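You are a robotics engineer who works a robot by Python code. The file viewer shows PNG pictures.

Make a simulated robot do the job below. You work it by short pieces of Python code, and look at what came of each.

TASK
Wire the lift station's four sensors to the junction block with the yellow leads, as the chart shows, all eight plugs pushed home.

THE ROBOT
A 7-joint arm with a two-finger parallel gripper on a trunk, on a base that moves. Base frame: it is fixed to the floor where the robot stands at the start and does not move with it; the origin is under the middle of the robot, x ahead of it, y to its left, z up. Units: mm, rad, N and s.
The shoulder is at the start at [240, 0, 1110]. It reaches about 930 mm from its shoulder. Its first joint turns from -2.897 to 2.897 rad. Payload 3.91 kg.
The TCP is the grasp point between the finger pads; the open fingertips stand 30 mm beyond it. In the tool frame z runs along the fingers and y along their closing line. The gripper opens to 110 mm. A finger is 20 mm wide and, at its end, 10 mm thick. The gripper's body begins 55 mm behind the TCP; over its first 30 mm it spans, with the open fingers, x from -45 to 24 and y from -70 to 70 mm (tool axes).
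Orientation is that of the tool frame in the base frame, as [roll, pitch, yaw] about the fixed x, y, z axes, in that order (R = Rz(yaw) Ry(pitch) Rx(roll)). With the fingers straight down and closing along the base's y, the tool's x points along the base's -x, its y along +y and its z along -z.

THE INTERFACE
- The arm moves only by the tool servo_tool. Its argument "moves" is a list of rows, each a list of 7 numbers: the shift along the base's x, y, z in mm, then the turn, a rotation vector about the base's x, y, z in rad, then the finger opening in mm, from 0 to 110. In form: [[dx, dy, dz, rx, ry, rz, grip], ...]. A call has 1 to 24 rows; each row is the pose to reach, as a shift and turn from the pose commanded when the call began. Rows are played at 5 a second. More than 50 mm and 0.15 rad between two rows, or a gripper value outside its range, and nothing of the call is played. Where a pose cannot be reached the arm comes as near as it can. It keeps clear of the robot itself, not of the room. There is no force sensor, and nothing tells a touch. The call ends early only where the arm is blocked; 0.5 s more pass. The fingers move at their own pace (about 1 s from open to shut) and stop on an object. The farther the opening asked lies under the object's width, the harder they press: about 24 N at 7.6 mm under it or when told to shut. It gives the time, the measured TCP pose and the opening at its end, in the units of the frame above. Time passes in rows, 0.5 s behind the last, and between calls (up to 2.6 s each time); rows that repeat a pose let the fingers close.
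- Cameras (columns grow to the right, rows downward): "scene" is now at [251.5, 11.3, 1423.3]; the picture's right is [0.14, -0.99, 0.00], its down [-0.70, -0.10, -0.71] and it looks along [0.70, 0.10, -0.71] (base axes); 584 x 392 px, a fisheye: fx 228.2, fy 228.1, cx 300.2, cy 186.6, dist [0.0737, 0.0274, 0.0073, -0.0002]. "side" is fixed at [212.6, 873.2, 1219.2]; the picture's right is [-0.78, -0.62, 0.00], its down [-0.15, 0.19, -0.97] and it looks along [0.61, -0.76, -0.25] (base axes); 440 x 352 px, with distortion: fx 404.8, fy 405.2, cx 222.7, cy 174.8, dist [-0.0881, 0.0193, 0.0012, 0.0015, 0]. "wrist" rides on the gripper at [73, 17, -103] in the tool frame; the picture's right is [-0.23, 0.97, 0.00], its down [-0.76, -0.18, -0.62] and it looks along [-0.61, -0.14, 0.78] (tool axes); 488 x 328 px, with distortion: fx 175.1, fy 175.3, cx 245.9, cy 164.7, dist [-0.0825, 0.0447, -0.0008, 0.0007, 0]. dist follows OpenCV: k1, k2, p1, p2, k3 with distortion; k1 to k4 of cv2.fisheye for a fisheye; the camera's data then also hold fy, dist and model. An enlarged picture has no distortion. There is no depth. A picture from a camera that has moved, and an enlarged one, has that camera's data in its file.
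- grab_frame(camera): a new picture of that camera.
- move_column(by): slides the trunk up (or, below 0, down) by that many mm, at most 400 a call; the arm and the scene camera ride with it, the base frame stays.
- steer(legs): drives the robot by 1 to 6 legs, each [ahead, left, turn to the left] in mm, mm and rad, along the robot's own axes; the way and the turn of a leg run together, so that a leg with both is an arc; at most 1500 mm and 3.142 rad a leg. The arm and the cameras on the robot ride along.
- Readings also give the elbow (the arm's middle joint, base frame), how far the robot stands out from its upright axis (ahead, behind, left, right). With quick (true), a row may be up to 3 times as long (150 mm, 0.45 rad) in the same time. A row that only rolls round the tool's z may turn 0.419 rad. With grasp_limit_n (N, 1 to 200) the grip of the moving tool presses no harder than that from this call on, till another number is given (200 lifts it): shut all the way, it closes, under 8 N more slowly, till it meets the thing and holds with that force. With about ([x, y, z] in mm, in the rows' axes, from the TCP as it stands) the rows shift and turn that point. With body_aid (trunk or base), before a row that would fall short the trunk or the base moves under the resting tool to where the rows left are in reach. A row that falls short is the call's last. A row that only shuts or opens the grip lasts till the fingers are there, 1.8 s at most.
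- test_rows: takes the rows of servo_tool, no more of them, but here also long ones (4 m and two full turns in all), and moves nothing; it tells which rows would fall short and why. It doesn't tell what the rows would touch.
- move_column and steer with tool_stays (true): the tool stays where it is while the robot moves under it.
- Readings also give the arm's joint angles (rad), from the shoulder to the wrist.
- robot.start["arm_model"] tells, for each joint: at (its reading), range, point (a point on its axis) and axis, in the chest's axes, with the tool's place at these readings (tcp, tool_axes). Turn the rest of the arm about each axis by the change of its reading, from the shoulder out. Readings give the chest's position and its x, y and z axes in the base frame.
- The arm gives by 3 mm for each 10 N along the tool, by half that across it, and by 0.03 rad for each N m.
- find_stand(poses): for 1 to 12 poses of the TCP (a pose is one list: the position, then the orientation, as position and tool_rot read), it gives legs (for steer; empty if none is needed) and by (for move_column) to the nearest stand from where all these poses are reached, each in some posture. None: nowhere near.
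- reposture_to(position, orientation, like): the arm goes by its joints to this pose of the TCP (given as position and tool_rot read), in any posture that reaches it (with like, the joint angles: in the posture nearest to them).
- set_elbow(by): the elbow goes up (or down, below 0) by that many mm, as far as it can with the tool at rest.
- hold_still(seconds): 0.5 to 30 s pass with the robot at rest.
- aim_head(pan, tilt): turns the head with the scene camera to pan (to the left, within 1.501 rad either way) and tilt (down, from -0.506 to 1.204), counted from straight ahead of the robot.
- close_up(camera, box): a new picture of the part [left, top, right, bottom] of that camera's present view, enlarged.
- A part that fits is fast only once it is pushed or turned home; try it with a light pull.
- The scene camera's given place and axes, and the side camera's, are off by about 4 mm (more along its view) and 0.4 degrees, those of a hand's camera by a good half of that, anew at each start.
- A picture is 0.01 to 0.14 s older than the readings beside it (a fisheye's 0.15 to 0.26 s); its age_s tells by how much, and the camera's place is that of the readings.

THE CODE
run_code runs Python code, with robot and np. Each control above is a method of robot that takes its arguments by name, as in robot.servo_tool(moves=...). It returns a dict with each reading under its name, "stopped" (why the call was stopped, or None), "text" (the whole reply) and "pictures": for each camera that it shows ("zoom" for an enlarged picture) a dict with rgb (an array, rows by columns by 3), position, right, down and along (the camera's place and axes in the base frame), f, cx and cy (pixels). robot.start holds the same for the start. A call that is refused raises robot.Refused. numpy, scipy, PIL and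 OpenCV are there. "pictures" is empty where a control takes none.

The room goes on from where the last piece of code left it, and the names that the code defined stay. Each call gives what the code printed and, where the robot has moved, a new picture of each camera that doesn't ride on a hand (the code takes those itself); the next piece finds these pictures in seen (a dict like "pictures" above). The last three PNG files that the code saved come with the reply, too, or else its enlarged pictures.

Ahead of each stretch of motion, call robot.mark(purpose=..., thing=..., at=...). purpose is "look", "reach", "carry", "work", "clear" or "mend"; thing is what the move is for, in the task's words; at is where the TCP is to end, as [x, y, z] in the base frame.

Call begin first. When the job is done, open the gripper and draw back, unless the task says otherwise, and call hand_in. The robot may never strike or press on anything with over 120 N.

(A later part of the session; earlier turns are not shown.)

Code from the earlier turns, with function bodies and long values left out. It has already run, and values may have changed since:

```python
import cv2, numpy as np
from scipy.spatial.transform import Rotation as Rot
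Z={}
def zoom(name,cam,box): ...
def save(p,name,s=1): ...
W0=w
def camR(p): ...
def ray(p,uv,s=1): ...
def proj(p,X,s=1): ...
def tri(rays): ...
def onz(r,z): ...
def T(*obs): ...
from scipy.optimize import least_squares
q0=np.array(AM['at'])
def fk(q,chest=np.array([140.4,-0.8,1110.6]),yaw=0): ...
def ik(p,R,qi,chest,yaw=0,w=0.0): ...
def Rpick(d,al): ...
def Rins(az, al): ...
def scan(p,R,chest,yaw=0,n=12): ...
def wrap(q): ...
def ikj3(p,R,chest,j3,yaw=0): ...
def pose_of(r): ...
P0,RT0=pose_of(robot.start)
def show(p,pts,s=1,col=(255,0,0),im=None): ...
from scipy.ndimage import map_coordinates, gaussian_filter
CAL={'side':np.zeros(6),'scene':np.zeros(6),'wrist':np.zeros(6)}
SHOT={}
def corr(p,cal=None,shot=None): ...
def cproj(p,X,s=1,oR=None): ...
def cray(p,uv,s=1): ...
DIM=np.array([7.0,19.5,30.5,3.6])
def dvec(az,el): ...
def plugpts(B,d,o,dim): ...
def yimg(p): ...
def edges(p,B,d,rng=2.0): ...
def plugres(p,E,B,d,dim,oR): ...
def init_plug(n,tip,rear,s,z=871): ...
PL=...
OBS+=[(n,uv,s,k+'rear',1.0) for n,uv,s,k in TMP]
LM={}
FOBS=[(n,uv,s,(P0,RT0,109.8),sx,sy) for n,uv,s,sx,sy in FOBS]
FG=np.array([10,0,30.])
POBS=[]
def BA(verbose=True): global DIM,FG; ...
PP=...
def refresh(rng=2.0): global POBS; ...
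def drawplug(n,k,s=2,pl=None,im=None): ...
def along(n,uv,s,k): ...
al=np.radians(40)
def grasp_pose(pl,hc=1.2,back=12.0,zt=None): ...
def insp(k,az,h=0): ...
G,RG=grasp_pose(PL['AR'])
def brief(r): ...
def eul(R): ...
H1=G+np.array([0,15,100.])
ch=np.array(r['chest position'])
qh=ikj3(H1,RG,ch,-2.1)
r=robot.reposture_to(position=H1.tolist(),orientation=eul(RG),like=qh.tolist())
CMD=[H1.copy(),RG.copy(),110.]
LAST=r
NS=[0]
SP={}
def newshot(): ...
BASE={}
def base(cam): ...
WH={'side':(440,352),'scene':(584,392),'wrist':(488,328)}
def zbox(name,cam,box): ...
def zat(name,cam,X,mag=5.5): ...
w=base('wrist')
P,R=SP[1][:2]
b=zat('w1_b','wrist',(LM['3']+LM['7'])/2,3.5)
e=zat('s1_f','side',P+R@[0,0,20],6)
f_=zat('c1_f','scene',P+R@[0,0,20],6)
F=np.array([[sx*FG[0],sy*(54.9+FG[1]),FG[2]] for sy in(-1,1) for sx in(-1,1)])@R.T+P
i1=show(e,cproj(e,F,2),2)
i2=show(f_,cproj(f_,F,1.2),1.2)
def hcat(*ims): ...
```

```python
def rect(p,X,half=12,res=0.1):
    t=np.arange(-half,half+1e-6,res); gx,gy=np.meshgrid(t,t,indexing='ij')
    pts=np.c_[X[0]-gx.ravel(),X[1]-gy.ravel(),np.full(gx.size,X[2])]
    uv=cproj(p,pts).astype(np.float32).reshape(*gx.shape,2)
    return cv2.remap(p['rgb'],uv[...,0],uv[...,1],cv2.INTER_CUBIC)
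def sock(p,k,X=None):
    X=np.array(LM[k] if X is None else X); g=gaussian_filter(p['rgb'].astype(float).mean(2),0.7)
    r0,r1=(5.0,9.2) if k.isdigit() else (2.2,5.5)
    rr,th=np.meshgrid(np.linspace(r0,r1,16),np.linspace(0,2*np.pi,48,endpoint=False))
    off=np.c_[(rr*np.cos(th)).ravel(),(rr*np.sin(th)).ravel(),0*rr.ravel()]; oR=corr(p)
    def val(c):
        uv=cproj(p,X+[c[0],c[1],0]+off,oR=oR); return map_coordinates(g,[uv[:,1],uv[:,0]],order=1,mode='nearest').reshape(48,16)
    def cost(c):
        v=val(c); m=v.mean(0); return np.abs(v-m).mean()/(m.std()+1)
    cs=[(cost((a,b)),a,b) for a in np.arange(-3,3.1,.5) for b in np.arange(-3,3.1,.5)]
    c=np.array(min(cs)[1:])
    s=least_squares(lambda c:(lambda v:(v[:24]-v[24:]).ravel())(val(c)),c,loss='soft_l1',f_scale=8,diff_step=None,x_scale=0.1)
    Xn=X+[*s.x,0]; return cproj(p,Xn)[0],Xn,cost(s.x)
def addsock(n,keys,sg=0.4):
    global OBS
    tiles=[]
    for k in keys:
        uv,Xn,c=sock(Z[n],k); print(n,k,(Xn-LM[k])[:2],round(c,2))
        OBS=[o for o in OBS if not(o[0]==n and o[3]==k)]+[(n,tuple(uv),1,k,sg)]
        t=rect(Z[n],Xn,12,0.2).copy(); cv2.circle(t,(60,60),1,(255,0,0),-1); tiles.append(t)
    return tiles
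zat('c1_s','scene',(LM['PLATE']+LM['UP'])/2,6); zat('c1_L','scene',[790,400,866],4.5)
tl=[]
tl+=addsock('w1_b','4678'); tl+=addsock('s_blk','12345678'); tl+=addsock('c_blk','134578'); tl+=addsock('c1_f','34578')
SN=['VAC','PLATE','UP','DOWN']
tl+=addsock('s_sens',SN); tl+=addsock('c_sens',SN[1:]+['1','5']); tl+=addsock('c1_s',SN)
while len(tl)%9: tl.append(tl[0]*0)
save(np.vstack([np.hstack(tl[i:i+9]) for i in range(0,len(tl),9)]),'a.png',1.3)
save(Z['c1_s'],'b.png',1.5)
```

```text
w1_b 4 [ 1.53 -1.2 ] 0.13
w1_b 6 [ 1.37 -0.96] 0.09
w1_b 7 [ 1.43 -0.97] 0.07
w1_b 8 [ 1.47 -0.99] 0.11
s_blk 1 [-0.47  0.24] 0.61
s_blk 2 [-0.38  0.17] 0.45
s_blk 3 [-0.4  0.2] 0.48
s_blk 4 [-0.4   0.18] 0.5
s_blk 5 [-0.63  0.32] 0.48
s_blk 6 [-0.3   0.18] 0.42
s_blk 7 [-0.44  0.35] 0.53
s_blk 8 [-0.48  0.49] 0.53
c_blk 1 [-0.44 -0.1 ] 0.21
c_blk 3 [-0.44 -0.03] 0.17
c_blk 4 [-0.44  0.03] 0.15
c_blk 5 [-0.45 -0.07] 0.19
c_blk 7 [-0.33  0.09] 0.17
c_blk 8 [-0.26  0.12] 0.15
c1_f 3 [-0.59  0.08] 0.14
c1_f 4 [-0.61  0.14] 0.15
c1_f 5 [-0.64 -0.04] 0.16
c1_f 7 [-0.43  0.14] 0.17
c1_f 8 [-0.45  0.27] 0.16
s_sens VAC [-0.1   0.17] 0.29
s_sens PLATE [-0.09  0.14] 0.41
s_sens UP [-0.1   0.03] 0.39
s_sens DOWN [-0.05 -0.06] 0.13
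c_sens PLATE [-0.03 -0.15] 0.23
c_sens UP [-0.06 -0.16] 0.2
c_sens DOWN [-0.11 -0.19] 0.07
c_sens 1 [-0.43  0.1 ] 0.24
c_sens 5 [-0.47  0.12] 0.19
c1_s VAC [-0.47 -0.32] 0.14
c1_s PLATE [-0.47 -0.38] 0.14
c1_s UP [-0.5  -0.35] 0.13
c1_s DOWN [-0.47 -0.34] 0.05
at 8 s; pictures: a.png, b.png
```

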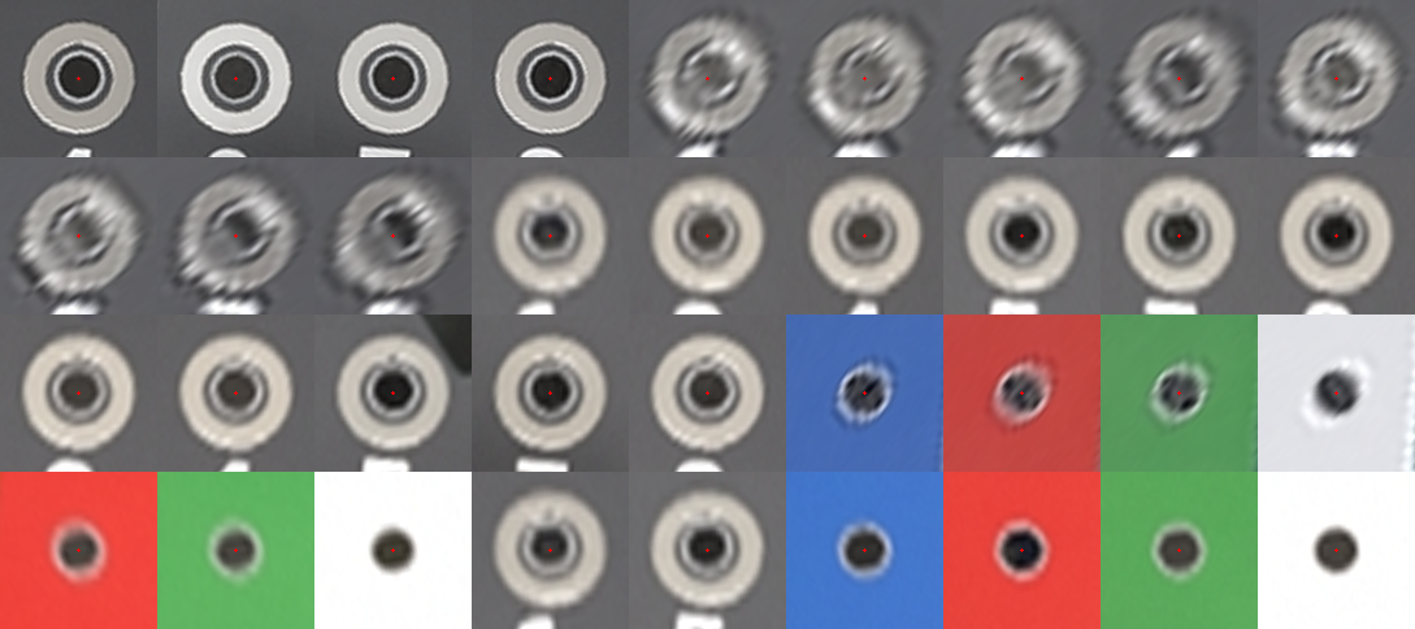

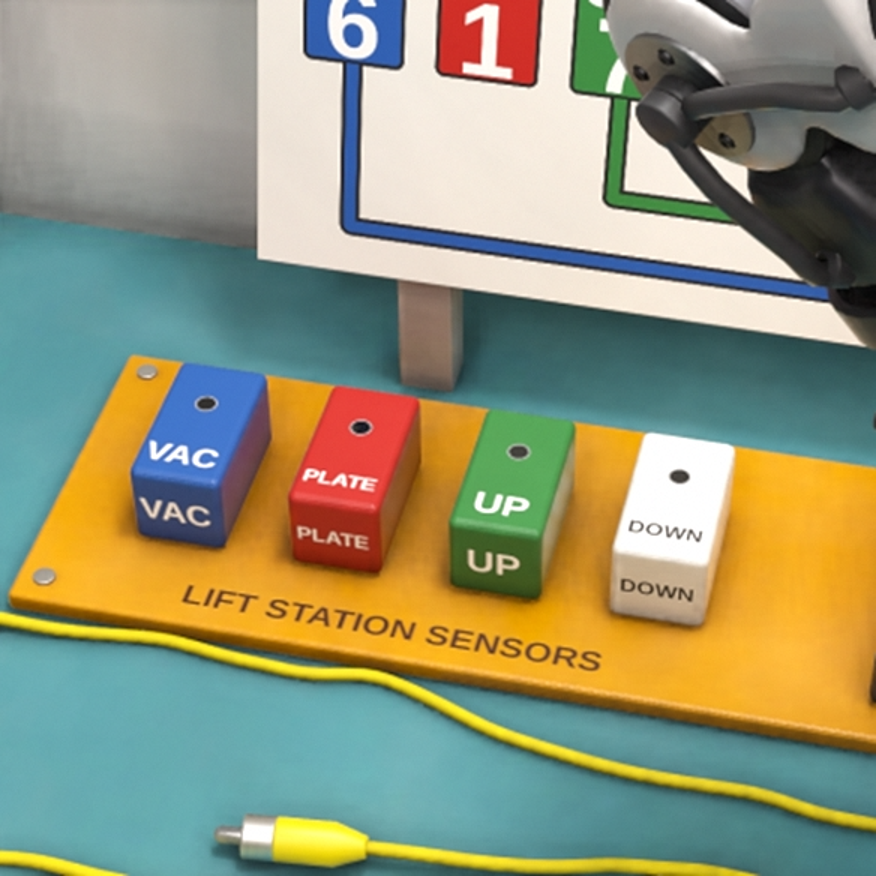

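```python
MT=np.array([72.7,16.9,-103.0]); _r=np.array([-0.2269,0.9739,0]); _a=np.array([-0.6083,-0.1417,0.781]); _a/=np.linalg.norm(_a); _r-=(_r@_a)*_a; _r/=np.linalg.norm(_r)
MR=np.array([_r,np.cross(_a,_r),_a])  # rows: camera axes in the tool frame
BASE[('wrist',0)]=W0
for n,p in Z.items(): p.setdefault('n',0)
ZERO={'wrist':np.zeros(6)}
def tool(n=None,sh=None):
    n=NS[0] if n is None else n
    if ('wrist',n) not in BASE: base('wrist')
    w=dict(BASE[('wrist',n)]); w['cam']='wrist'; w['shot']='wrist%d'%n
    o,Rc=corr(w,ZERO,SHOT if sh is None else sh); R=Rc.T@MR
    return o-R@MT,R
def cmp():
    P,R=tool(); Pr,Rr=pose_of(LAST)
    print('cam-tool',P,'minus cmd',P-CMD[0],(Rot.from_matrix(R@CMD[1].T).as_rotvec()*1000).round(1),'| reading minus cmd',Pr-CMD[0],(Rot.from_matrix(Rr@CMD[1].T).as_rotvec()*1000).round(1))
cmp()
FOBS=[(n,uv,s,109.8,sx,sy) for n,uv,s,_,sx,sy in FOBS]
FOBS+=[('s1_f',(258,375.5),2,109.8,-1,-1),('s1_f',(304,311),2,109.8,1,-1),('c1_f',(1208-880,274),1.2,109.8,-1,-1),('c1_f',(1255-880,256),1.2,109.8,1,-1)]
OBS=[o for o in OBS if not o[3].endswith('rear')]
for k in list(LM):
    if k.endswith('rear'): del LM[k]
OBS+=[('c1_f',(1414-880,499),1.2,'scrR',.5),('s1_f',(591,676),2,'scrR',.5),('c1_s',(44,576),1.5,'scrL',.5)]
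FLAT=set(PL)
def BA(verbose=True):
    global FG,DIM
    lk=sorted(LM); pk=sorted(set(o[1] for o in POBS)); fl=[k for k in pk if k in FLAT]
    ns=sorted(set(Z[o[0]]['n'] for o in FOBS))
    sk=sorted(set(Z[o[0]]['shot'] for o in OBS+POBS+FOBS if Z[o[0]]['cam']!='side')|set('wrist%d'%n for n in ns))
    x0=np.concatenate([CAL['side'],CAL['scene'],CAL['wrist'],FG,DIM]+[LM[k] for k in lk]+[PL[k] for k in pk]+[SHOT.get(k,np.zeros(6)) for k in sk])
    def un(x):
        cal={'side':x[:6],'scene':x[6:12],'wrist':x[12:18]}; i=25
        lm={k:x[i+3*j:i+3*j+3] for j,k in enumerate(lk)}; i+=3*len(lk)
        pl={k:x[i+5*j:i+5*j+5] for j,k in enumerate(pk)}; i+=5*len(pk)
        sh={k:x[i+6*j:i+6*j+6] for j,k in enumerate(sk)}
        return cal,x[18:21],x[21:25],lm,pl,sh
    names=set(o[0] for o in OBS+POBS+FOBS); memo={}
    def f(x,parts=False):
        cal,fg,dim,lm,pl,sh=un(x); cache={}; oR={}
        for n in names:
            s_=Z[n]['shot']
            if s_ not in cache: cache[s_]=corr(Z[n],cal,sh)
            oR[n]=cache[s_]
        tl={n:tool(n,sh) for n in ns}
        r1=[(cproj(Z[n],lm[k],1,oR[n])[0]-((np.array(uv)+.5)/s-.5))/sg for n,uv,s,k,sg in OBS]
        r2=[(cproj(Z[n],tl[Z[n]['n']][0]+tl[Z[n]['n']][1]@np.array([sx*fg[0],sy*(g/2+fg[1]),fg[2]]),1,oR[n])[0]-((np.array(uv)+.5)/s-.5))/1.2 for n,uv,s,g,sx,sy in FOBS]
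        r3=[]
        for n,k,E in POBS:
            key=(n,k,pl[k].tobytes(),dim.tobytes(),oR[n][0].tobytes(),oR[n][1].tobytes())
            if key not in memo: memo[key]=plugres(Z[n],E,pl[k][:3],dvec(*pl[k][3:]),dim,oR[n])/0.8
            r3.append(memo[key])
        pr=[cal['side']/[3,3,5,5,5,5],cal['scene']/[3,3,5,5,5,5],cal['wrist']/[1.7,1.7,2.8,3,3,3],(fg-[10,0,30])/[0.5,1,0.7],(dim-[7,19.5,30.5,3.6])/[2,3,0.01,2]]
        pr+=[v/SSH for v in sh.values()]
        pr+=[np.array([lm[k][2]-lm['1'][2] for k in '2345678'])/0.05,np.array([lm[k][2]-lm['UP'][2] for k in('VAC','PLATE','DOWN')])/0.05,np.array([lm['scrL'][2]-lm['scrR'][2]])/0.05]
        pr+=[(lm[a]+lm[c]-2*lm[b])/0.1 for a,b,c in(('VAC','PLATE','UP'),('PLATE','UP','DOWN'),'123','234','567','678')]
        pr+=[np.array([pl[k][2]-pl[fl[0]][2] for k in fl])/0.15,np.array([pl[k][4] for k in fl])/0.02]
        if parts: return r1,r2,r3
        return np.concatenate(r1+r2+r3+pr)
    s=least_squares(f,x0,loss='soft_l1',f_scale=2.0,x_scale='jac',max_nfev=12,ftol=1e-4)
    cal,FG,DIM,lm,pl,sh=un(s.x); CAL.update(cal); LM.update(lm); PL.update(pl); SHOT.update(sh)
    cov=np.linalg.pinv(s.jac.T@s.jac); sd=un(np.sqrt(np.diag(cov)))
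    if verbose:
        r1,r2,r3=f(s.x,True)
        for k in CAL: print(k,CAL[k],'+-',sd[0][k])
        print('FG',FG,'DIM',DIM,'rms',np.std(np.concatenate(r1)),np.std(np.concatenate(r2)),np.std(np.concatenate(r3)) if r3 else None)
        for o,r in zip(OBS+FOBS,r1+r2):
            if np.abs(r).max()>2.5: print('  out',o[0],o[1],o[3],r)
        print({k:v.round(2).tolist() for k,v in sh.items()})
    return sd
SSH=np.array([.3,.3,.3,.8,.8,.8])
PP+=[('w1_a','AR'),('w1_d','BR'),('c1_f','AR'),('c1_s','BL'),('c1_L','AL'),('c1_L','CL'),('c1_L','DL'),('c1_L','BL')]
import time;t=time.time()
refresh(2.5); BA(False); refresh(1.2); sd=BA(); print(time.time()-t)
for k in ('1','6','DOWN'): print(k,LM[k],sd[3][k])
for k in PL: print(k,PL[k],sd[4][k])
cmp()
```

```text
cam-tool [819.9   52.85 989.3 ] minus cmd [ 1.04  0.34 -0.1 ] [ 2.9 -4.1  0.7] | reading minus cmd [ 0.34 -0.21  0.4 ] [ 4.7 -3.4  0.7]
side [ 0.54 -0.54 -3.8   2.85  0.16 -1.61] +- [1.18 0.85 1.5  0.66 1.15 0.63]
scene [ 0.62  4.43  5.3  -1.72 -2.91  3.99] +- [0.65 0.78 0.94 1.04 1.15 1.04]
wrist [ 2.14  2.09  2.72 -3.11 -1.57 -3.48] +- [0.22 0.42 0.58 1.02 1.11 1.08]
FG [ 9.78  0.93 29.64] DIM [ 6.77 17.69 30.5   2.5 ] rms 0.5068276364826626 0.9451374397973715 0.37904694702532415
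  out s_grip0 (543, 630) 109.8 [-2.66 -0.3 ]
  out c_sens (303, 511) 109.8 [-2.62  0.39]
{'scene0': [0.02, -0.03, 0.11, 0.16, -0.2, 0.08], 'scene1': [-0.02, 0.06, -0.1, -0.2, 0.12, 0.02], 'wrist0': [-0.03, 0.15, -0.05, 0.33, 0.25, -0.38], 'wrist1': [0.08, 0.03, 0.09, -0.39, -0.37, 0.21]}
18.06734609603882
1 [943.88 100.33 893.19] [0.56 0.52 0.65]
6 [892.46  62.33 893.19] [0.45 0.45 0.65]
DOWN [936.64 201.51 899.49] [0.58 0.54 0.65]
AL [883.23 490.51 866.08   1.43  -0.01] [0.75 0.8  0.66 0.01 0.01]
BL [791.3  311.24 866.1    1.58  -0.01] [0.53 0.55 0.67 0.02 0.02]
CL [778.78 509.46 866.05   1.48  -0.01] [0.68 0.79 0.67 0.01 0.01]
DL [682.72 339.3  866.04   1.51  -0.  ] [0.48 0.55 0.66 0.01 0.01]
AR [816.79  14.02 866.12  -1.7   -0.02] [0.37 0.41 0.65 0.01 0.01]
BR [ 802.93 -169.67  866.07   -1.54   -0.01] [0.45 0.54 0.66 0.01 0.01]
CR [738.12  30.01 866.11  -1.65  -0.01] [0.35 0.37 0.66 0.01 0.01]
DR [ 653.72 -140.94  866.06   -1.62   -0.01] [0.39 0.46 0.66 0.01 0.01]
cam-tool [819.79  52.87 989.19] minus cmd [ 0.93  0.36 -0.2 ] [ 2.6 -3.7  0.9] | reading minus cmd [ 0.34 -0.21  0.4 ] [ 4.7 -3.4  0.7]
at 8 s; pictures: none, as the robot has not moved
```

```python
from scipy.spatial.transform import Slerp
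def mkrows(wps,vmax=40.,wmax=0.14,smooth=0.0,ease=True,start=None,minrows=1):
    """wps: list of (P,R,grip). Polyline through them, corners rounded over 'smooth' rows."""
    st=CMD if start is None else start
    W=[tuple(st)]+list(wps); c=[0]
    for a,b in zip(W,W[1:]):
        c.append(c[-1]+max(np.linalg.norm(b[0]-a[0])/vmax,Rot.from_matrix(b[1]@a[1].T).magnitude()/wmax,1e-3))
    c=np.array(c); N=400; s=np.linspace(0,c[-1],N)
    P=np.array([np.interp(s,c,[w[0][i] for w in W]) for i in range(3)]).T; g=np.interp(s,c,[w[2] for w in W])
    Q=Slerp(c,Rot.from_matrix([w[1] for w in W]))(s).as_quat()
    for i in range(1,N):
        if Q[i]@Q[i-1]<0: Q[i]*=-1
    if smooth>0:
        sg=smooth/c[-1]*N
        def sm(A):
            E=np.vstack([2*A[0]-A[:0:-1],A,2*A[-1]-A[-2::-1]]); return gaussian_filter(E,(sg,0),mode='nearest')[N-1:2*N-1]
        P=sm(P); Q=sm(Q)
    n=max(int(np.ceil(c[-1]+(1.5 if ease else 0)-1e-6)),minrows)
    v=np.ones(n)
    if ease and n>=3: v[0]=0.55; v[-1]=0.3; v[-2]=min(v[-2],0.7)
    u=np.cumsum(v)/v.sum()*(N-1); out=[]
    for x in u:
        i=min(int(x),N-2); t=x-i
        out.append((P[i]*(1-t)+P[i+1]*t,Rot.from_quat(Q[i]*(1-t)+Q[i+1]*t).as_matrix(),g[i]*(1-t)+g[i+1]*t))
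    out[-1]=(np.array(W[-1][0],float),W[-1][1],W[-1][2])
    return out
def rel(poses): return [[*map(float,p-CMD[0]),*map(float,Rot.from_matrix(R@CMD[1].T).as_rotvec()),float(np.clip(g,0,110))] for p,R,g in poses]
def play(poses,**kw):
    global LAST
    for i in range(0,len(poses),24):
        part=poses[i:i+24]; r=robot.servo_tool(moves=rel(part),**kw); LAST=r
        CMD[:]=[np.array(part[-1][0],float),part[-1][1].copy(),part[-1][2]]
        if r['stopped']: print('STOPPED',r['text']); break
    brief(r); newshot(); cmp(); return r
def test(poses):
    if len(poses)>24: poses=[poses[int(round(i))] for i in np.linspace(0,len(poses)-1,24)]
    r=robot.test_rows(moves=rel(poses)); print(r['text'])
G,RG=grasp_pose(PL['AR'],zt=859.1); print(G)
ps=mkrows([(G+[0,3,20],RG,26.)],vmax=22)
ps=[(p,R,max(26,110-30*(i+1))) for i,(p,R,g) in enumerate(ps)]
test(ps); r=play(ps)
def pickview(k,tag,extra=True):
    P,R=tool(); a=zat('w%d_a'%NS[0],'wrist',PL[k][:3],4.5); e=zat('s%d_f'%NS[0],'side',PL[k][:3]+[0,0,10],6); f_=zat('c%d_f'%NS[0],'scene',PL[k][:3]+[0,0,10],6)
    g=LAST['grip_width']; F=np.array([[sx*FG[0],sy*(g/2+FG[1]),FG[2]] for sy in(-1,1) for sx in(-1,1)])@R.T+P
    ims=[show(p,cproj(p,F,s),s,(0,255,0),im=drawplug(n%NS[0],k,s)) for p,n,s in((a,'w%d_a',2),(e,'s%d_f',2),(f_,'c%d_f',1.2))]
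    save(ims[0],'a.png'); save(hcat(ims[1],ims[2]),'b.png')
pickview('AR',2); save(base('wrist'),'c.png',2)
```

```text
[819.87  37.44 889.71]
every row is in reach
t 9.9 stop None pos [818.4, 40.6, 908.3] rot [3.141, -0.701, -1.698] grip 25.3 q [0.677, 1.857, -2.122, 1.635, -1.677, 1.609, 2.595] chest [200.4, 169.2, 1160.6] elbow [589.9, -27.0, 1244.0]
cam-tool [819.76  38.69 908.21] minus cmd [-0.11 -1.75 -1.49] [-3.6 -0.1  4.4] | reading minus cmd [-1.47  0.16 -1.41] [-2.8  0.8  2.9]
at 10 s; pictures: scene, side, a.png, b.png, c.png
```

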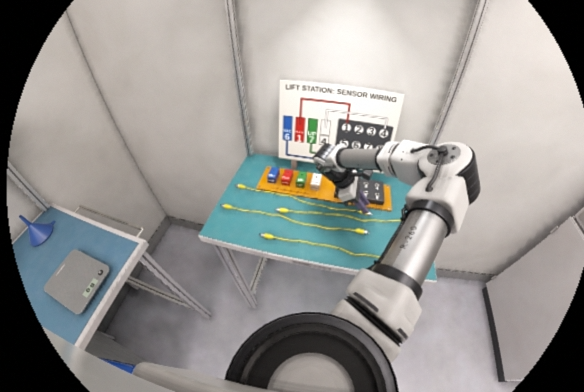

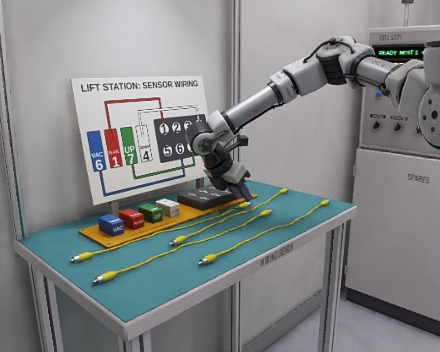

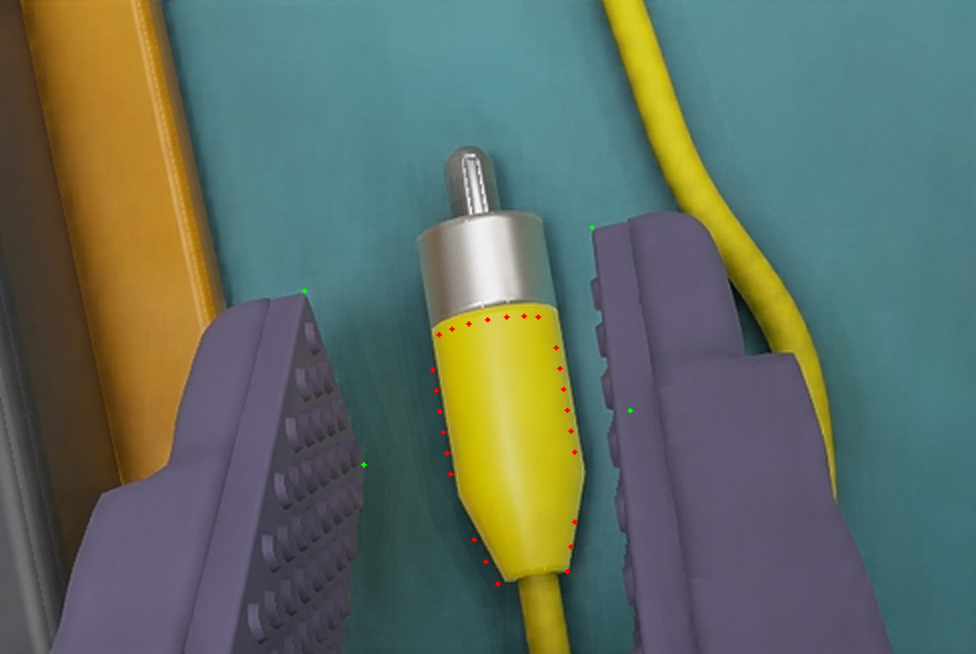

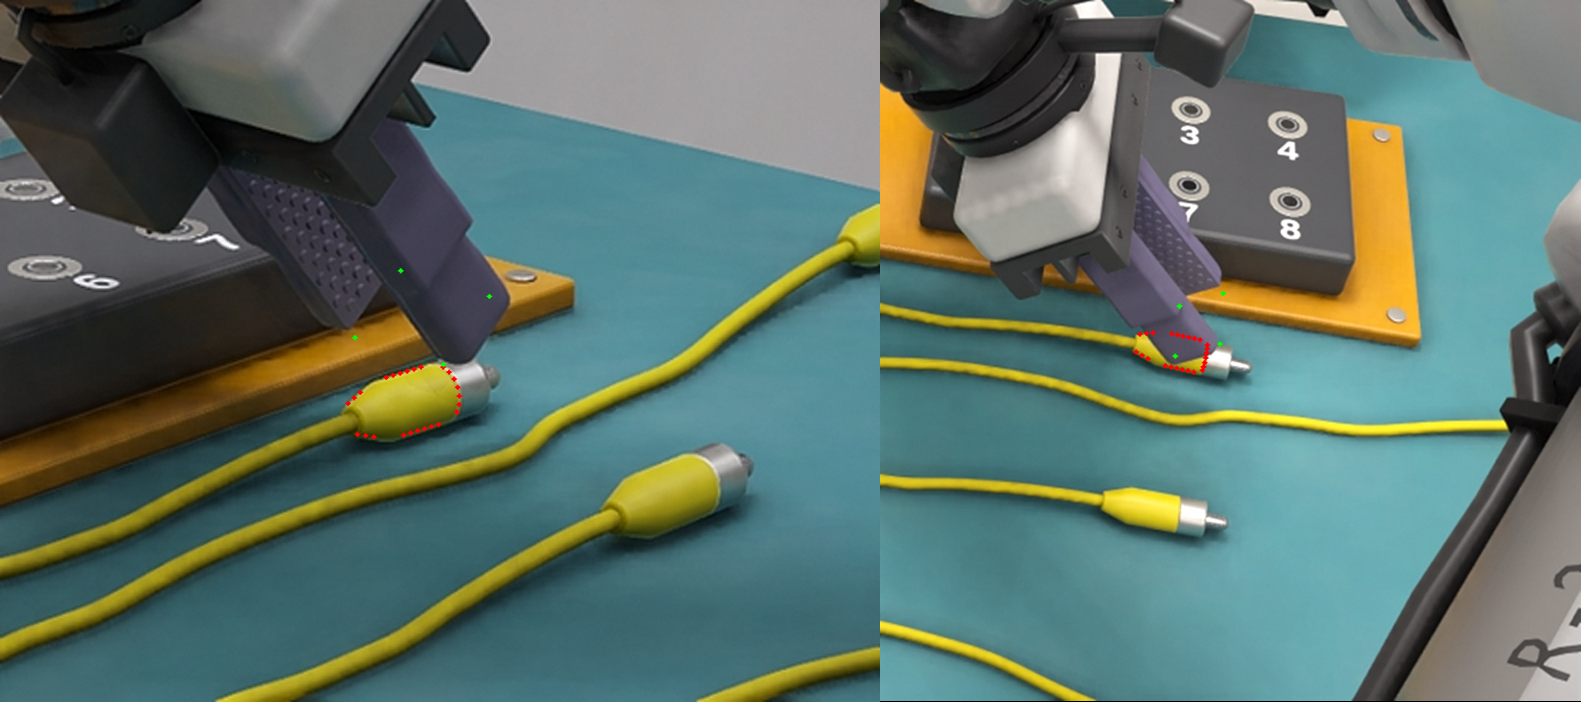

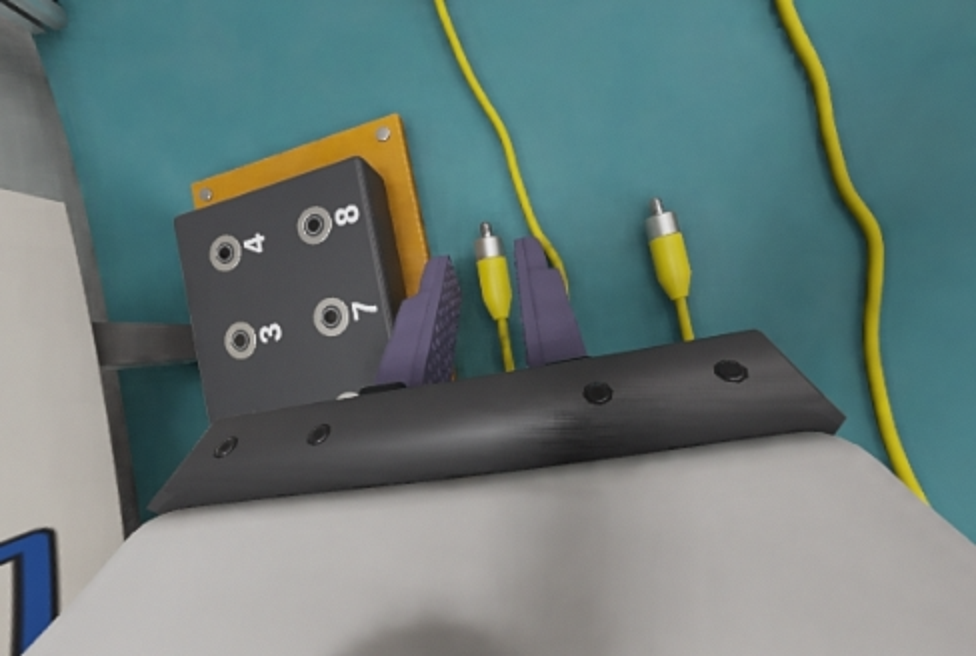

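```python
SSH=np.array([.8,.8,.8,1.5,1.5,1.5])
zat('w2_b','wrist',(LM['4']+LM['7'])/2,3); zat('w2_c','wrist',PL['CR'][:3],4.5)
tl=addsock('w2_b','3478')+addsock('c2_f','3478')
FOBS+=[('s2_f',(348,331),2,25.3,-1,-1),('c2_f',(1223-880,280),1.2,25.3,1,-1),('w2_a',(304,292),2,25.3,1,-1),('w2_a',(591.5,230),2,25.3,1,1)]
PP+=[('w2_a','AR'),('w2_c','CR'),('s2_f','AR'),('s2_f','CR'),('c2_f','CR')]
refresh(2.5); BA(False); refresh(1.2); sd=BA()
for k in ('1','6','DOWN'): print(k,LM[k],sd[3][k])
for k in ('AR','CR','BL'): print(k,PL[k],sd[4][k])
cmp()
for n in range(3): P,R=tool(n); print(n,P,(SP[n][0] if n else P0)-P)
pickview('AR',2); zat('sx','side',[0,-1000,1300],3); save(zbox('sx','side',[360,35,440,85]),'c.png',1)
```

```text
w2_b 3 [-1.7 -1.4] 0.1
w2_b 4 [-1.68 -0.98] 0.15
w2_b 7 [-1.38 -1.32] 0.12
w2_b 8 [-1.32 -0.94] 0.13
c2_f 3 [-0.51 -0.03] 0.13
c2_f 4 [-0.55  0.07] 0.13
c2_f 7 [-0.53  0.06] 0.16
c2_f 8 [-0.51  0.08] 0.14
side [ 0.08 -0.41 -4.47  3.1  -0.65 -1.48] +- [1.37 0.92 2.14 0.66 1.3  0.68]
scene [ 0.78  4.47  4.7  -1.38 -3.16  3.37] +- [0.99 1.08 1.43 1.39 1.43 1.31]
wrist [ 2.22  2.05  2.78 -3.25 -1.22 -3.33] +- [0.23 0.45 0.61 1.35 1.28 1.16]
FG [ 9.75  0.95 29.68] DIM [ 6.8  17.71 30.5   2.53] rms 0.4599201030164314 1.574290337003574 0.38552194859999145
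  out s_grip0 (543, 630) 109.8 [-2.64 -0.56]
  out c_sens (303, 511) 109.8 [-2.61  0.22]
  out c2_f (343, 280) 25.3 [-2.46  7.17]
{'scene0': [0.08, 0.0, 0.1, 0.47, -0.32, 0.09], 'scene1': [-0.06, 0.3, -0.0, -0.4, 0.02, -0.01], 'scene2': [0.04, -0.04, 0.01, -0.19, 0.03, 0.21], 'wrist0': [-0.46, 0.06, -0.25, -0.02, 0.4, -1.06], 'wrist1': [0.03, -0.3, 0.55, -1.25, -0.68, -0.46], 'wrist2': [-0.25, 0.9, -0.49, 0.51, 0.42, 0.93]}
1 [943.9   99.69 892.57] [0.75 0.71 0.82]
6 [892.38  61.7  892.57] [0.65 0.66 0.82]
DOWN [936.75 201.01 898.88] [0.76 0.75 0.82]
AR [816.6   13.38 865.49  -1.71  -0.01] [0.57 0.63 0.83 0.   0.01]
CR [737.82  29.38 865.53  -1.66  -0.01] [0.53 0.6  0.82 0.   0.01]
BL [791.34 310.98 865.48   1.58  -0.01] [0.67 0.81 0.84 0.02 0.02]
cam-tool [820.27  39.55 908.73] minus cmd [ 0.41 -0.89 -0.98] [-3.4 -0.6  5.4] | reading minus cmd [-1.47  0.16 -1.41] [-2.8  0.8  2.9]
0 [ 546.83   96.79 1190.69] [-0.13  0.11 -0.39]
1 [819.73  52.42 988.74] [-0.53 -0.12  1.06]
2 [820.27  39.55 908.73] [-1.87  1.05 -0.43]
at 10 s; pictures: a.png, b.png, c.png
```

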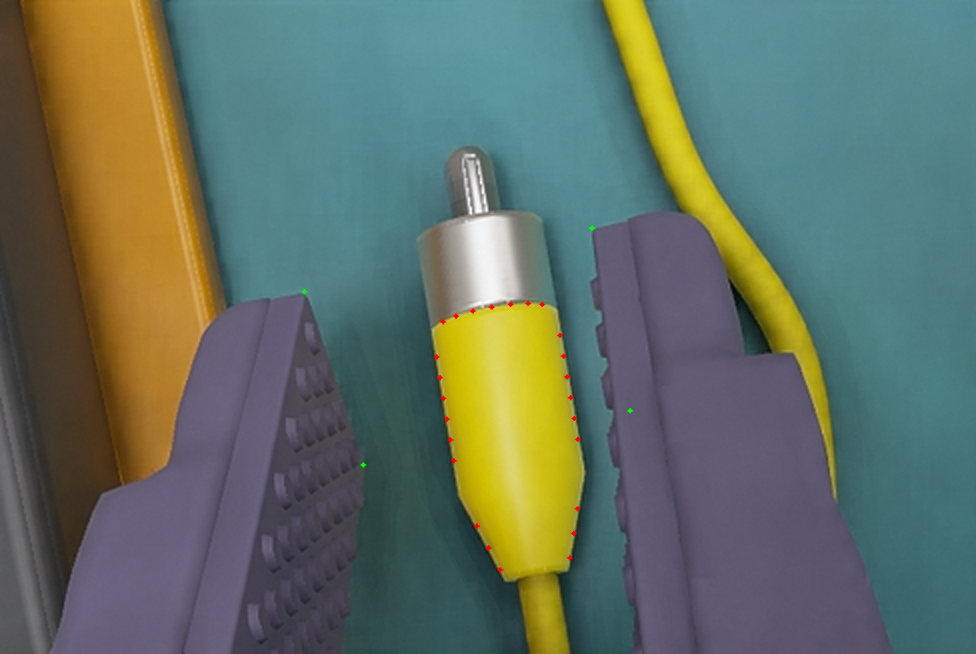

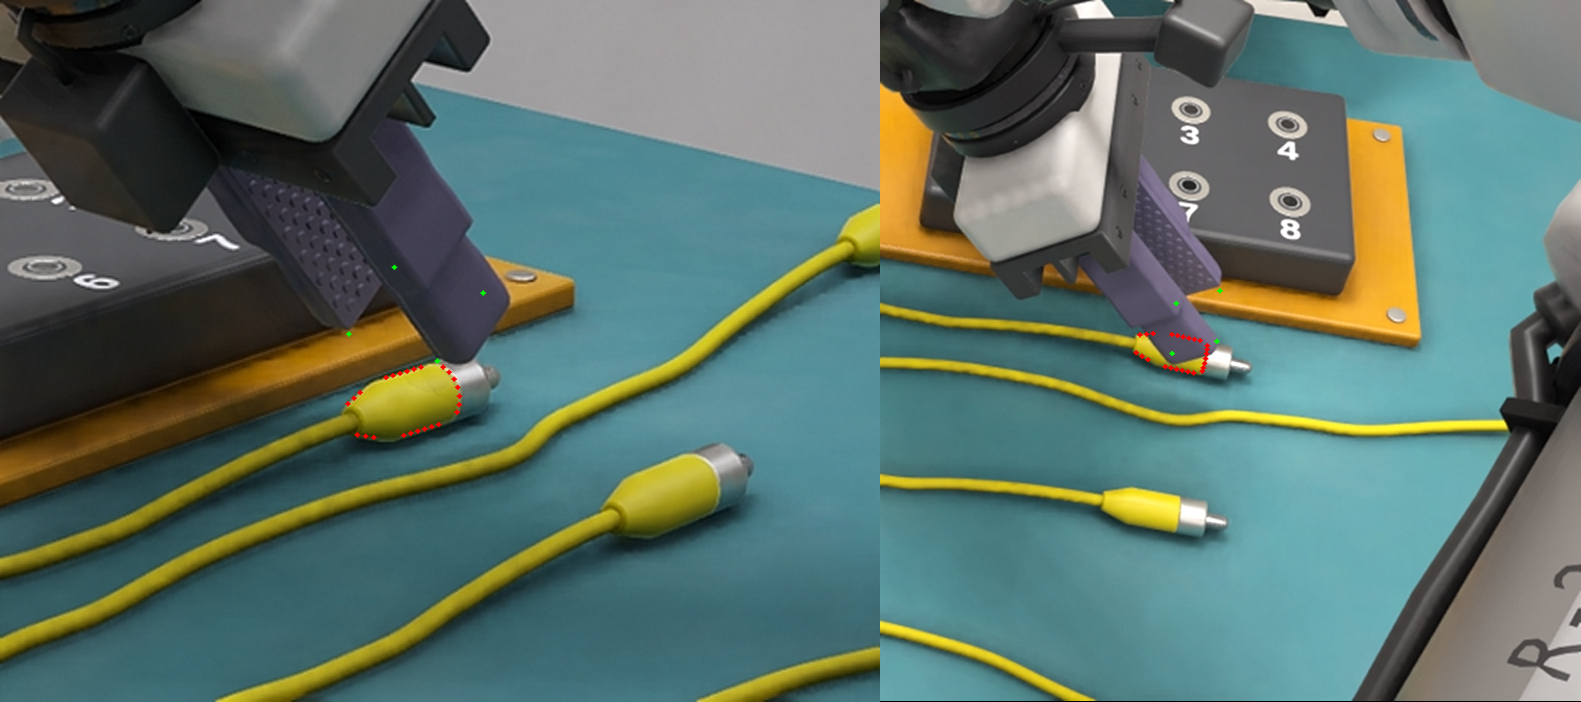

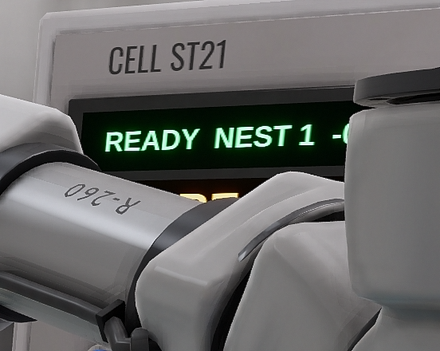

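```python
r=robot.grab_frame(camera='wrist'); print(r['text']); print({k:v for k,v in r.items() if k not in('pictures','text')}); w=r['pictures']['wrist']; print(w['position'],BASE[('wrist',2)]['position'],w['along'],BASE[('wrist',2)]['along'],w['age_s'])
print(Z['w2_a']['position'],Z['w2_b']['position'],Z['w2_a']['age_s'],Z['c2_f']['position'],Z['c2_f']['age_s'])
a=zat('tmp','scene',PL['AR'][:3]+[0,0,10],6); print(a['position'],a['cx'],Z['c2_f']['cx'])
P,R=tool(); F=np.array([[sx*FG[0],sy*(25.3/2+FG[1]),FG[2]] for sy in(-1,1) for sx in(-1,1)])@R.T+P
i1=show(a,cproj(a,F,4),4,(0,255,0)); b=Z['c2_f']; i2=show(b,cproj(b,F,4),4,(0,255,0))
save(hcat(i1[700:1400,750:1350],i2[700:1400,750:1350]),'a.png')
```

```text
taken
{'stopped': None, 'taken': ''}
[ 804.3   51.7 1033.8] [ 804.3   51.7 1033.8] [ 0.14 -0.06 -0.99] [ 0.14 -0.06 -0.99] 0.099
[ 804.3   51.7 1033.8] [ 804.3   51.7 1033.8] 0.099 [ 311.8  180.3 1473.5] 0.221
[ 311.8  180.3 1473.5] -196.1 -196.1
at 10 s; pictures: a.png
```

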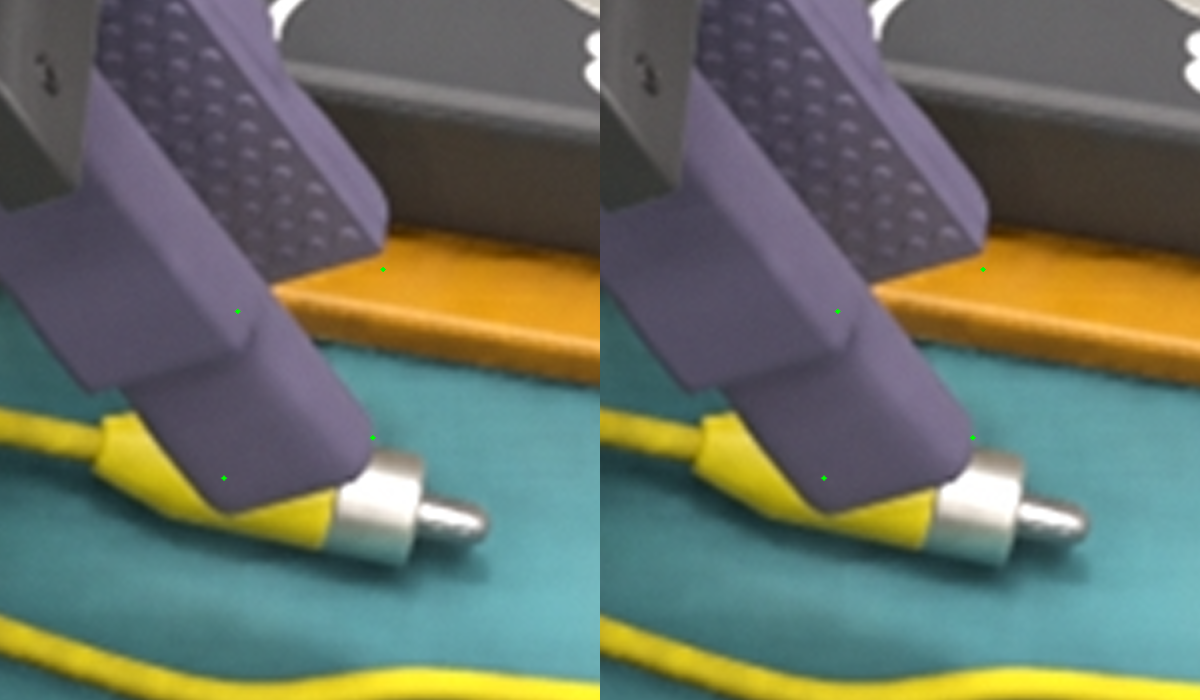

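```python
r=robot.hold_still(seconds=0.5); LAST=r; brief(r); newshot(); cmp()
a=zat('tmp','scene',PL['AR'][:3]+[0,0,10],6); print(a['position'],a['cx'],Z['c2_f']['cx'],a['cy'],Z['c2_f']['cy'])
i1=show(a,cproj(a,F,4),4,(0,255,0))
save(hcat(i1[700:1400,750:1350],i2[700:1400,750:1350]),'c.png')
pickview('AR',3)
```

```text
t 10.4 stop None pos [818.4, 40.8, 908.7] rot [-3.14, -0.698, -1.697] grip 25.3 q [0.677, 1.859, -2.122, 1.635, -1.677, 1.609, 2.595] chest [200.4, 169.2, 1160.6] elbow [592.0, -24.9, 1245.1]
cam-tool [819.7   38.78 908.62] minus cmd [-0.17 -1.65 -1.09] [-2.9 -1.2  5. ] | reading minus cmd [-1.47  0.36 -1.01] [-0.  -1.2  5.3]
[ 311.7  180.3 1473.6] -196.1 -196.1 112.7 112.7
at 10 s; pictures: scene, side, c.png, a.png, b.png
```

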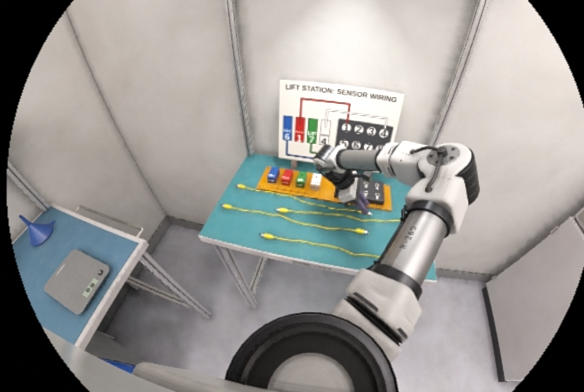

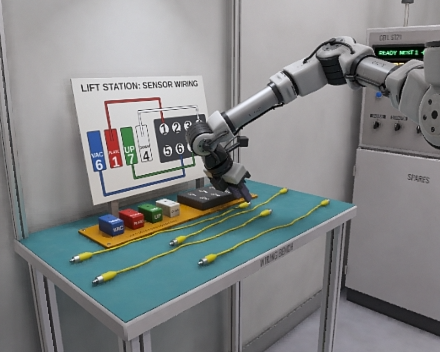

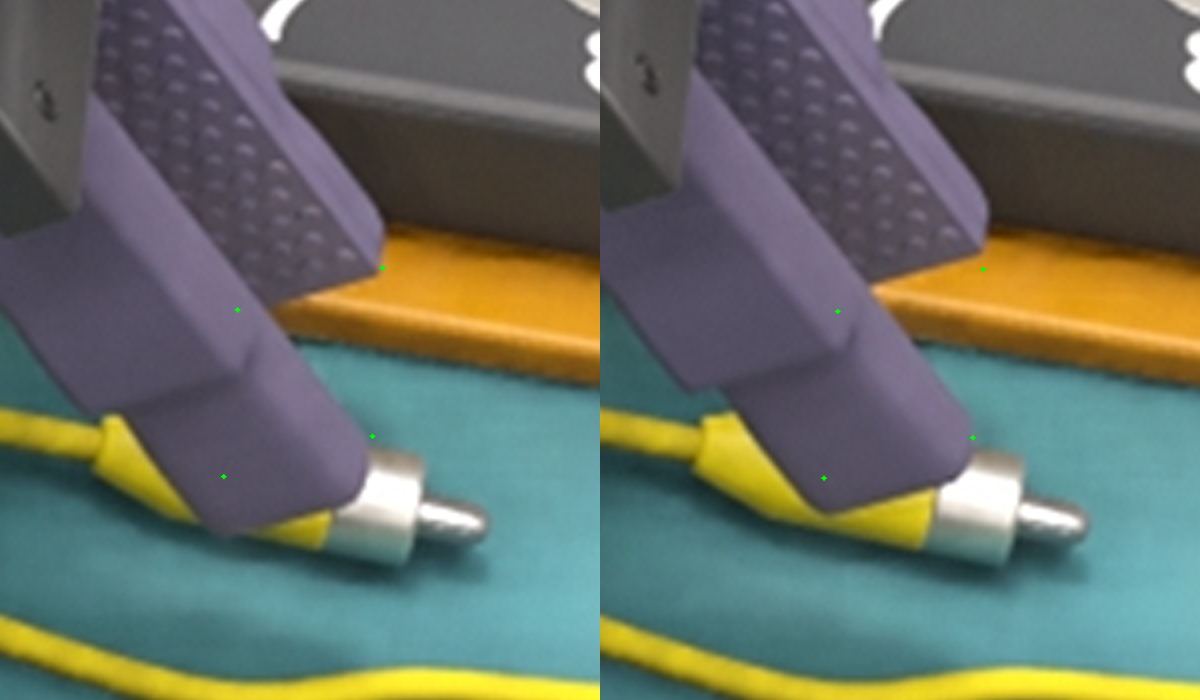

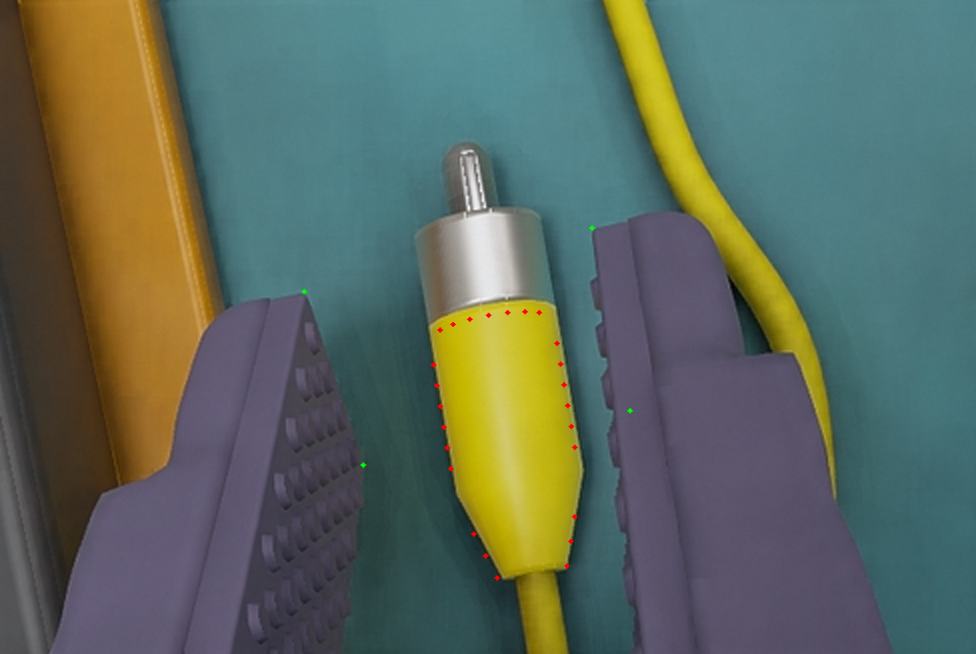

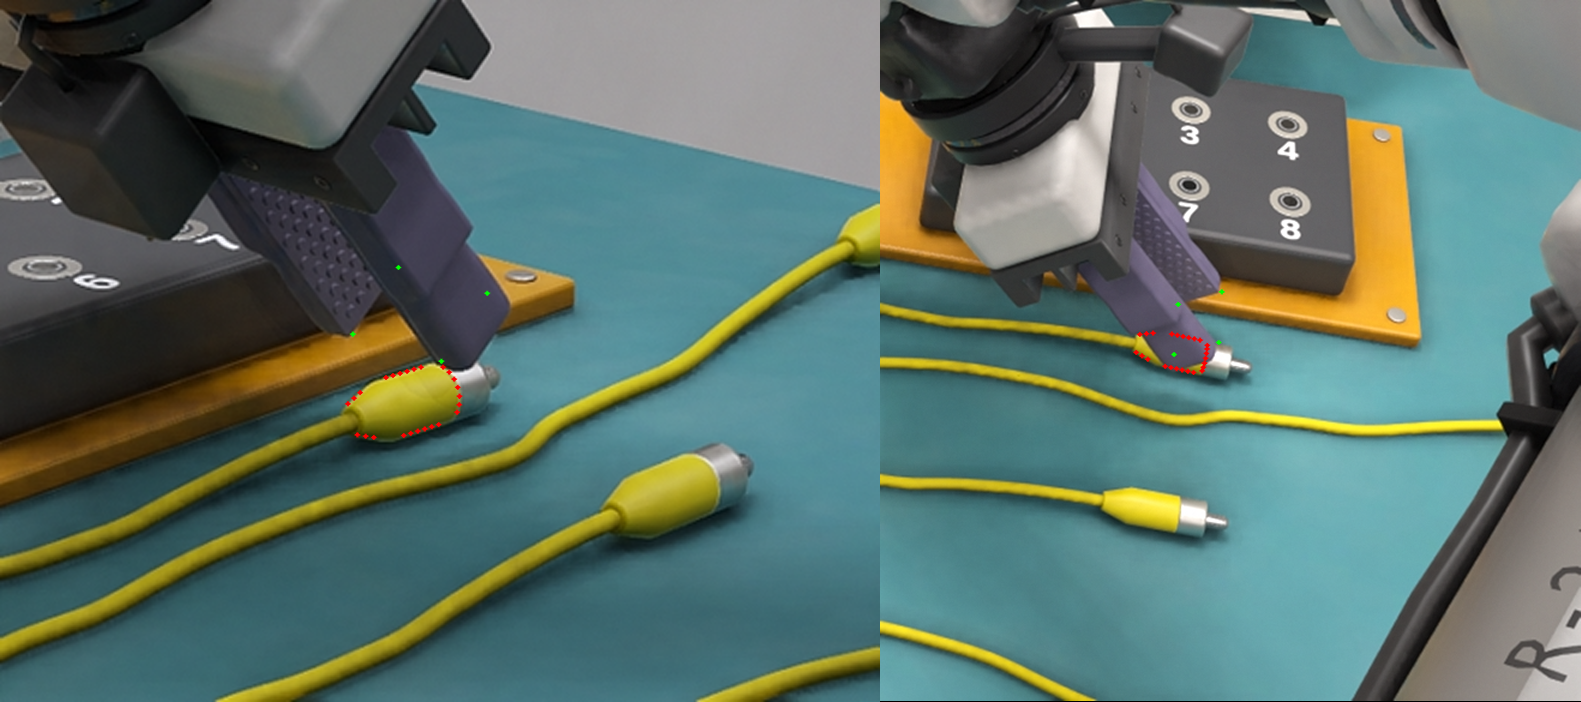

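```python
zat('w3_b','wrist',(LM['4']+LM['7'])/2,3); zat('w3_c','wrist',PL['CR'][:3],4.5)
OBS=[o for o in OBS if o[0] not in('w2_b','c2_f')]; FOBS=[o for o in FOBS if o[0] not in('s2_f','c2_f','w2_a')]; PP=[o for o in PP if o[0] not in('w2_a','w2_c','s2_f','c2_f')]
tl=addsock('w3_b','3478')+addsock('c3_f','3478')
FOBS+=[('s3_f',(350,337),2,25.3,-1,-1),('c3_f',(1131,971),4,25.3,1,-1),('w3_a',(304,292),2,25.3,1,-1),('w3_a',(591.5,230),2,25.3,1,1)]
PP+=[('w3_a','AR'),('w3_c','CR'),('s3_f','AR'),('s3_f','CR'),('c3_f','CR')]
refresh(2.5); BA(False); refresh(1.2); sd=BA()
for k in ('1','6','DOWN'): print(k,LM[k],sd[3][k])
for k in ('AR','CR','BL'): print(k,PL[k],sd[4][k])
cmp()
P,R=tool(); print('corner above plug axis',(P+R@[-FG[0],0,FG[2]])-PL['AR'][:3])
ZT=PL['AR'][2]-7; print(ZT); G,RG=grasp_pose(PL['AR'],zt=ZT); print(G,G-P,Rot.from_matrix(RG@R.T).as_rotvec()*1000)
print('tip',along('w3_a',(467,142),2,'AR'),'face',along('w3_a',(478,213),2,'AR'))
```

```text
w3_b 3 [ 0.05 -1.29] 0.11
w3_b 4 [ 0.05 -1.4 ] 0.16
w3_b 7 [-0.19 -1.21] 0.13
w3_b 8 [-0.14 -1.34] 0.14
c3_f 3 [-0.24 -0.11] 0.14
c3_f 4 [-0.29 -0.04] 0.13
c3_f 7 [-0.24 -0.06] 0.16
c3_f 8 [-0.26 -0.04] 0.13
side [ 0.13 -0.83 -3.23  2.98 -0.73 -1.52] +- [1.37 0.91 2.1  0.66 1.3  0.68]
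scene [ 0.9   4.08  5.15 -1.3  -3.18  3.4 ] +- [0.99 1.08 1.42 1.38 1.43 1.31]
wrist [ 2.22  2.07  2.83 -3.33 -1.15 -3.3 ] +- [0.23 0.46 0.61 1.34 1.27 1.17]
FG [ 9.73  0.91 29.64] DIM [ 6.79 17.7  30.5   2.51] rms 0.45756818267896077 0.9076765907663435 0.3828503257892432
  out s_grip0 (543, 630) 109.8 [-2.7  -0.48]
  out c_sens (303, 511) 109.8 [-2.66  0.28]
{'scene0': [-0.01, -0.02, 0.1, 0.36, -0.3, 0.09], 'scene1': [-0.01, 0.34, -0.05, -0.43, -0.03, -0.03], 'scene3': [0.09, -0.07, 0.07, -0.05, 0.05, 0.23], 'wrist0': [-0.43, 0.39, -0.23, 0.09, 0.35, -1.06], 'wrist1': [0.07, -0.34, 0.11, -1.24, -0.73, -0.5], 'wrist3': [0.04, 0.92, 0.11, 0.56, 0.48, 0.98]}
1 [943.6   99.64 893.26] [0.74 0.71 0.79]
6 [892.16  61.71 893.26] [0.64 0.66 0.79]
DOWN [936.46 200.83 899.56] [0.75 0.75 0.8 ]
AR [816.48  13.45 866.21  -1.71  -0.01] [0.56 0.63 0.8  0.   0.01]
CR [737.82  29.43 866.23  -1.66  -0.01] [0.53 0.6  0.8  0.   0.01]
BL [791.25 310.67 866.2    1.58  -0.01] [0.67 0.8  0.81 0.02 0.02]
cam-tool [820.04  39.72 908.5 ] minus cmd [ 0.17 -0.72 -1.21] [-2.7 -1.7  6. ] | reading minus cmd [-1.47  0.36 -1.01] [-0.  -1.2  5.3]
corner above plug axis [ 2.17 14.68 13.36]
859.2067849598229
[819.66  36.86 889.82] [ -0.38  -2.86 -18.69] [  2.69   1.72 -10.46]
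tip 19.725364415373004 face 11.783619776298325
at 10 s; pictures: 064_zoom.png, 065_zoom.png
```

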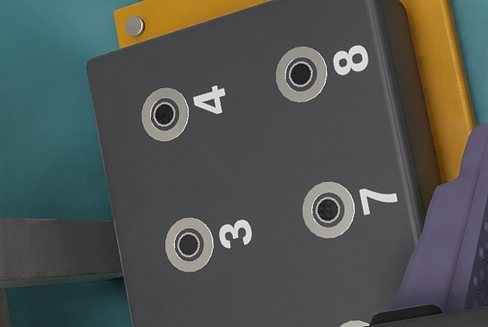

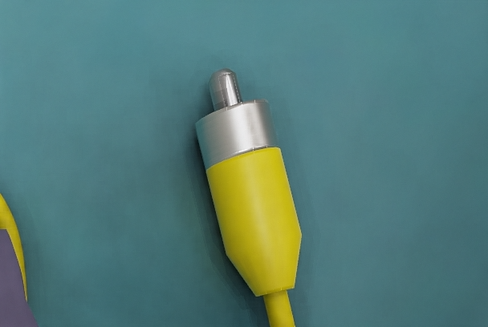

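```python
def settle(t=0.5):
    global LAST
    LAST=robot.hold_still(seconds=t); newshot()
def play(poses,rest=True,**kw):
    global LAST
    for i in range(0,len(poses),24):
        part=poses[i:i+24]; r=robot.servo_tool(moves=rel(part),**kw); LAST=r
        CMD[:]=[np.array(part[-1][0],float),part[-1][1].copy(),part[-1][2]]
        if r['stopped']: print('STOPPED',r['text']); break
    if rest: settle()
    else: newshot()
    brief(LAST); cmp(); return r
def tocmd(Pw,Rw):
    P,R=tool(); return CMD[0]+(Pw-P),Rw@R.T@CMD[1]
Gc,Rc=tocmd(G,RG)
ps=mkrows([(Gc,Rc,26.)],vmax=10); print(len(ps))
ps+=[(Gc,Rc,0.)]
r=play(ps)
pickview('AR',0)
```

```text
4
t 12.7 stop None pos [820.3, 37.5, 890.9] rot [-3.141, -0.698, -1.714] grip 12.5 q [0.667, 1.824, -2.143, 1.609, -1.691, 1.597, 2.611] chest [200.4, 169.2, 1160.6] elbow [597.1, -30.0, 1231.4]
cam-tool [819.67  37.7  890.69] minus cmd [ 0.18  0.12 -0.33] [-4.1 -2.1 -2.7] | reading minus cmd [ 0.81 -0.08 -0.12] [-2.6 -2.2 -1.9]
at 13 s; pictures: scene, side, a.png, b.png
```

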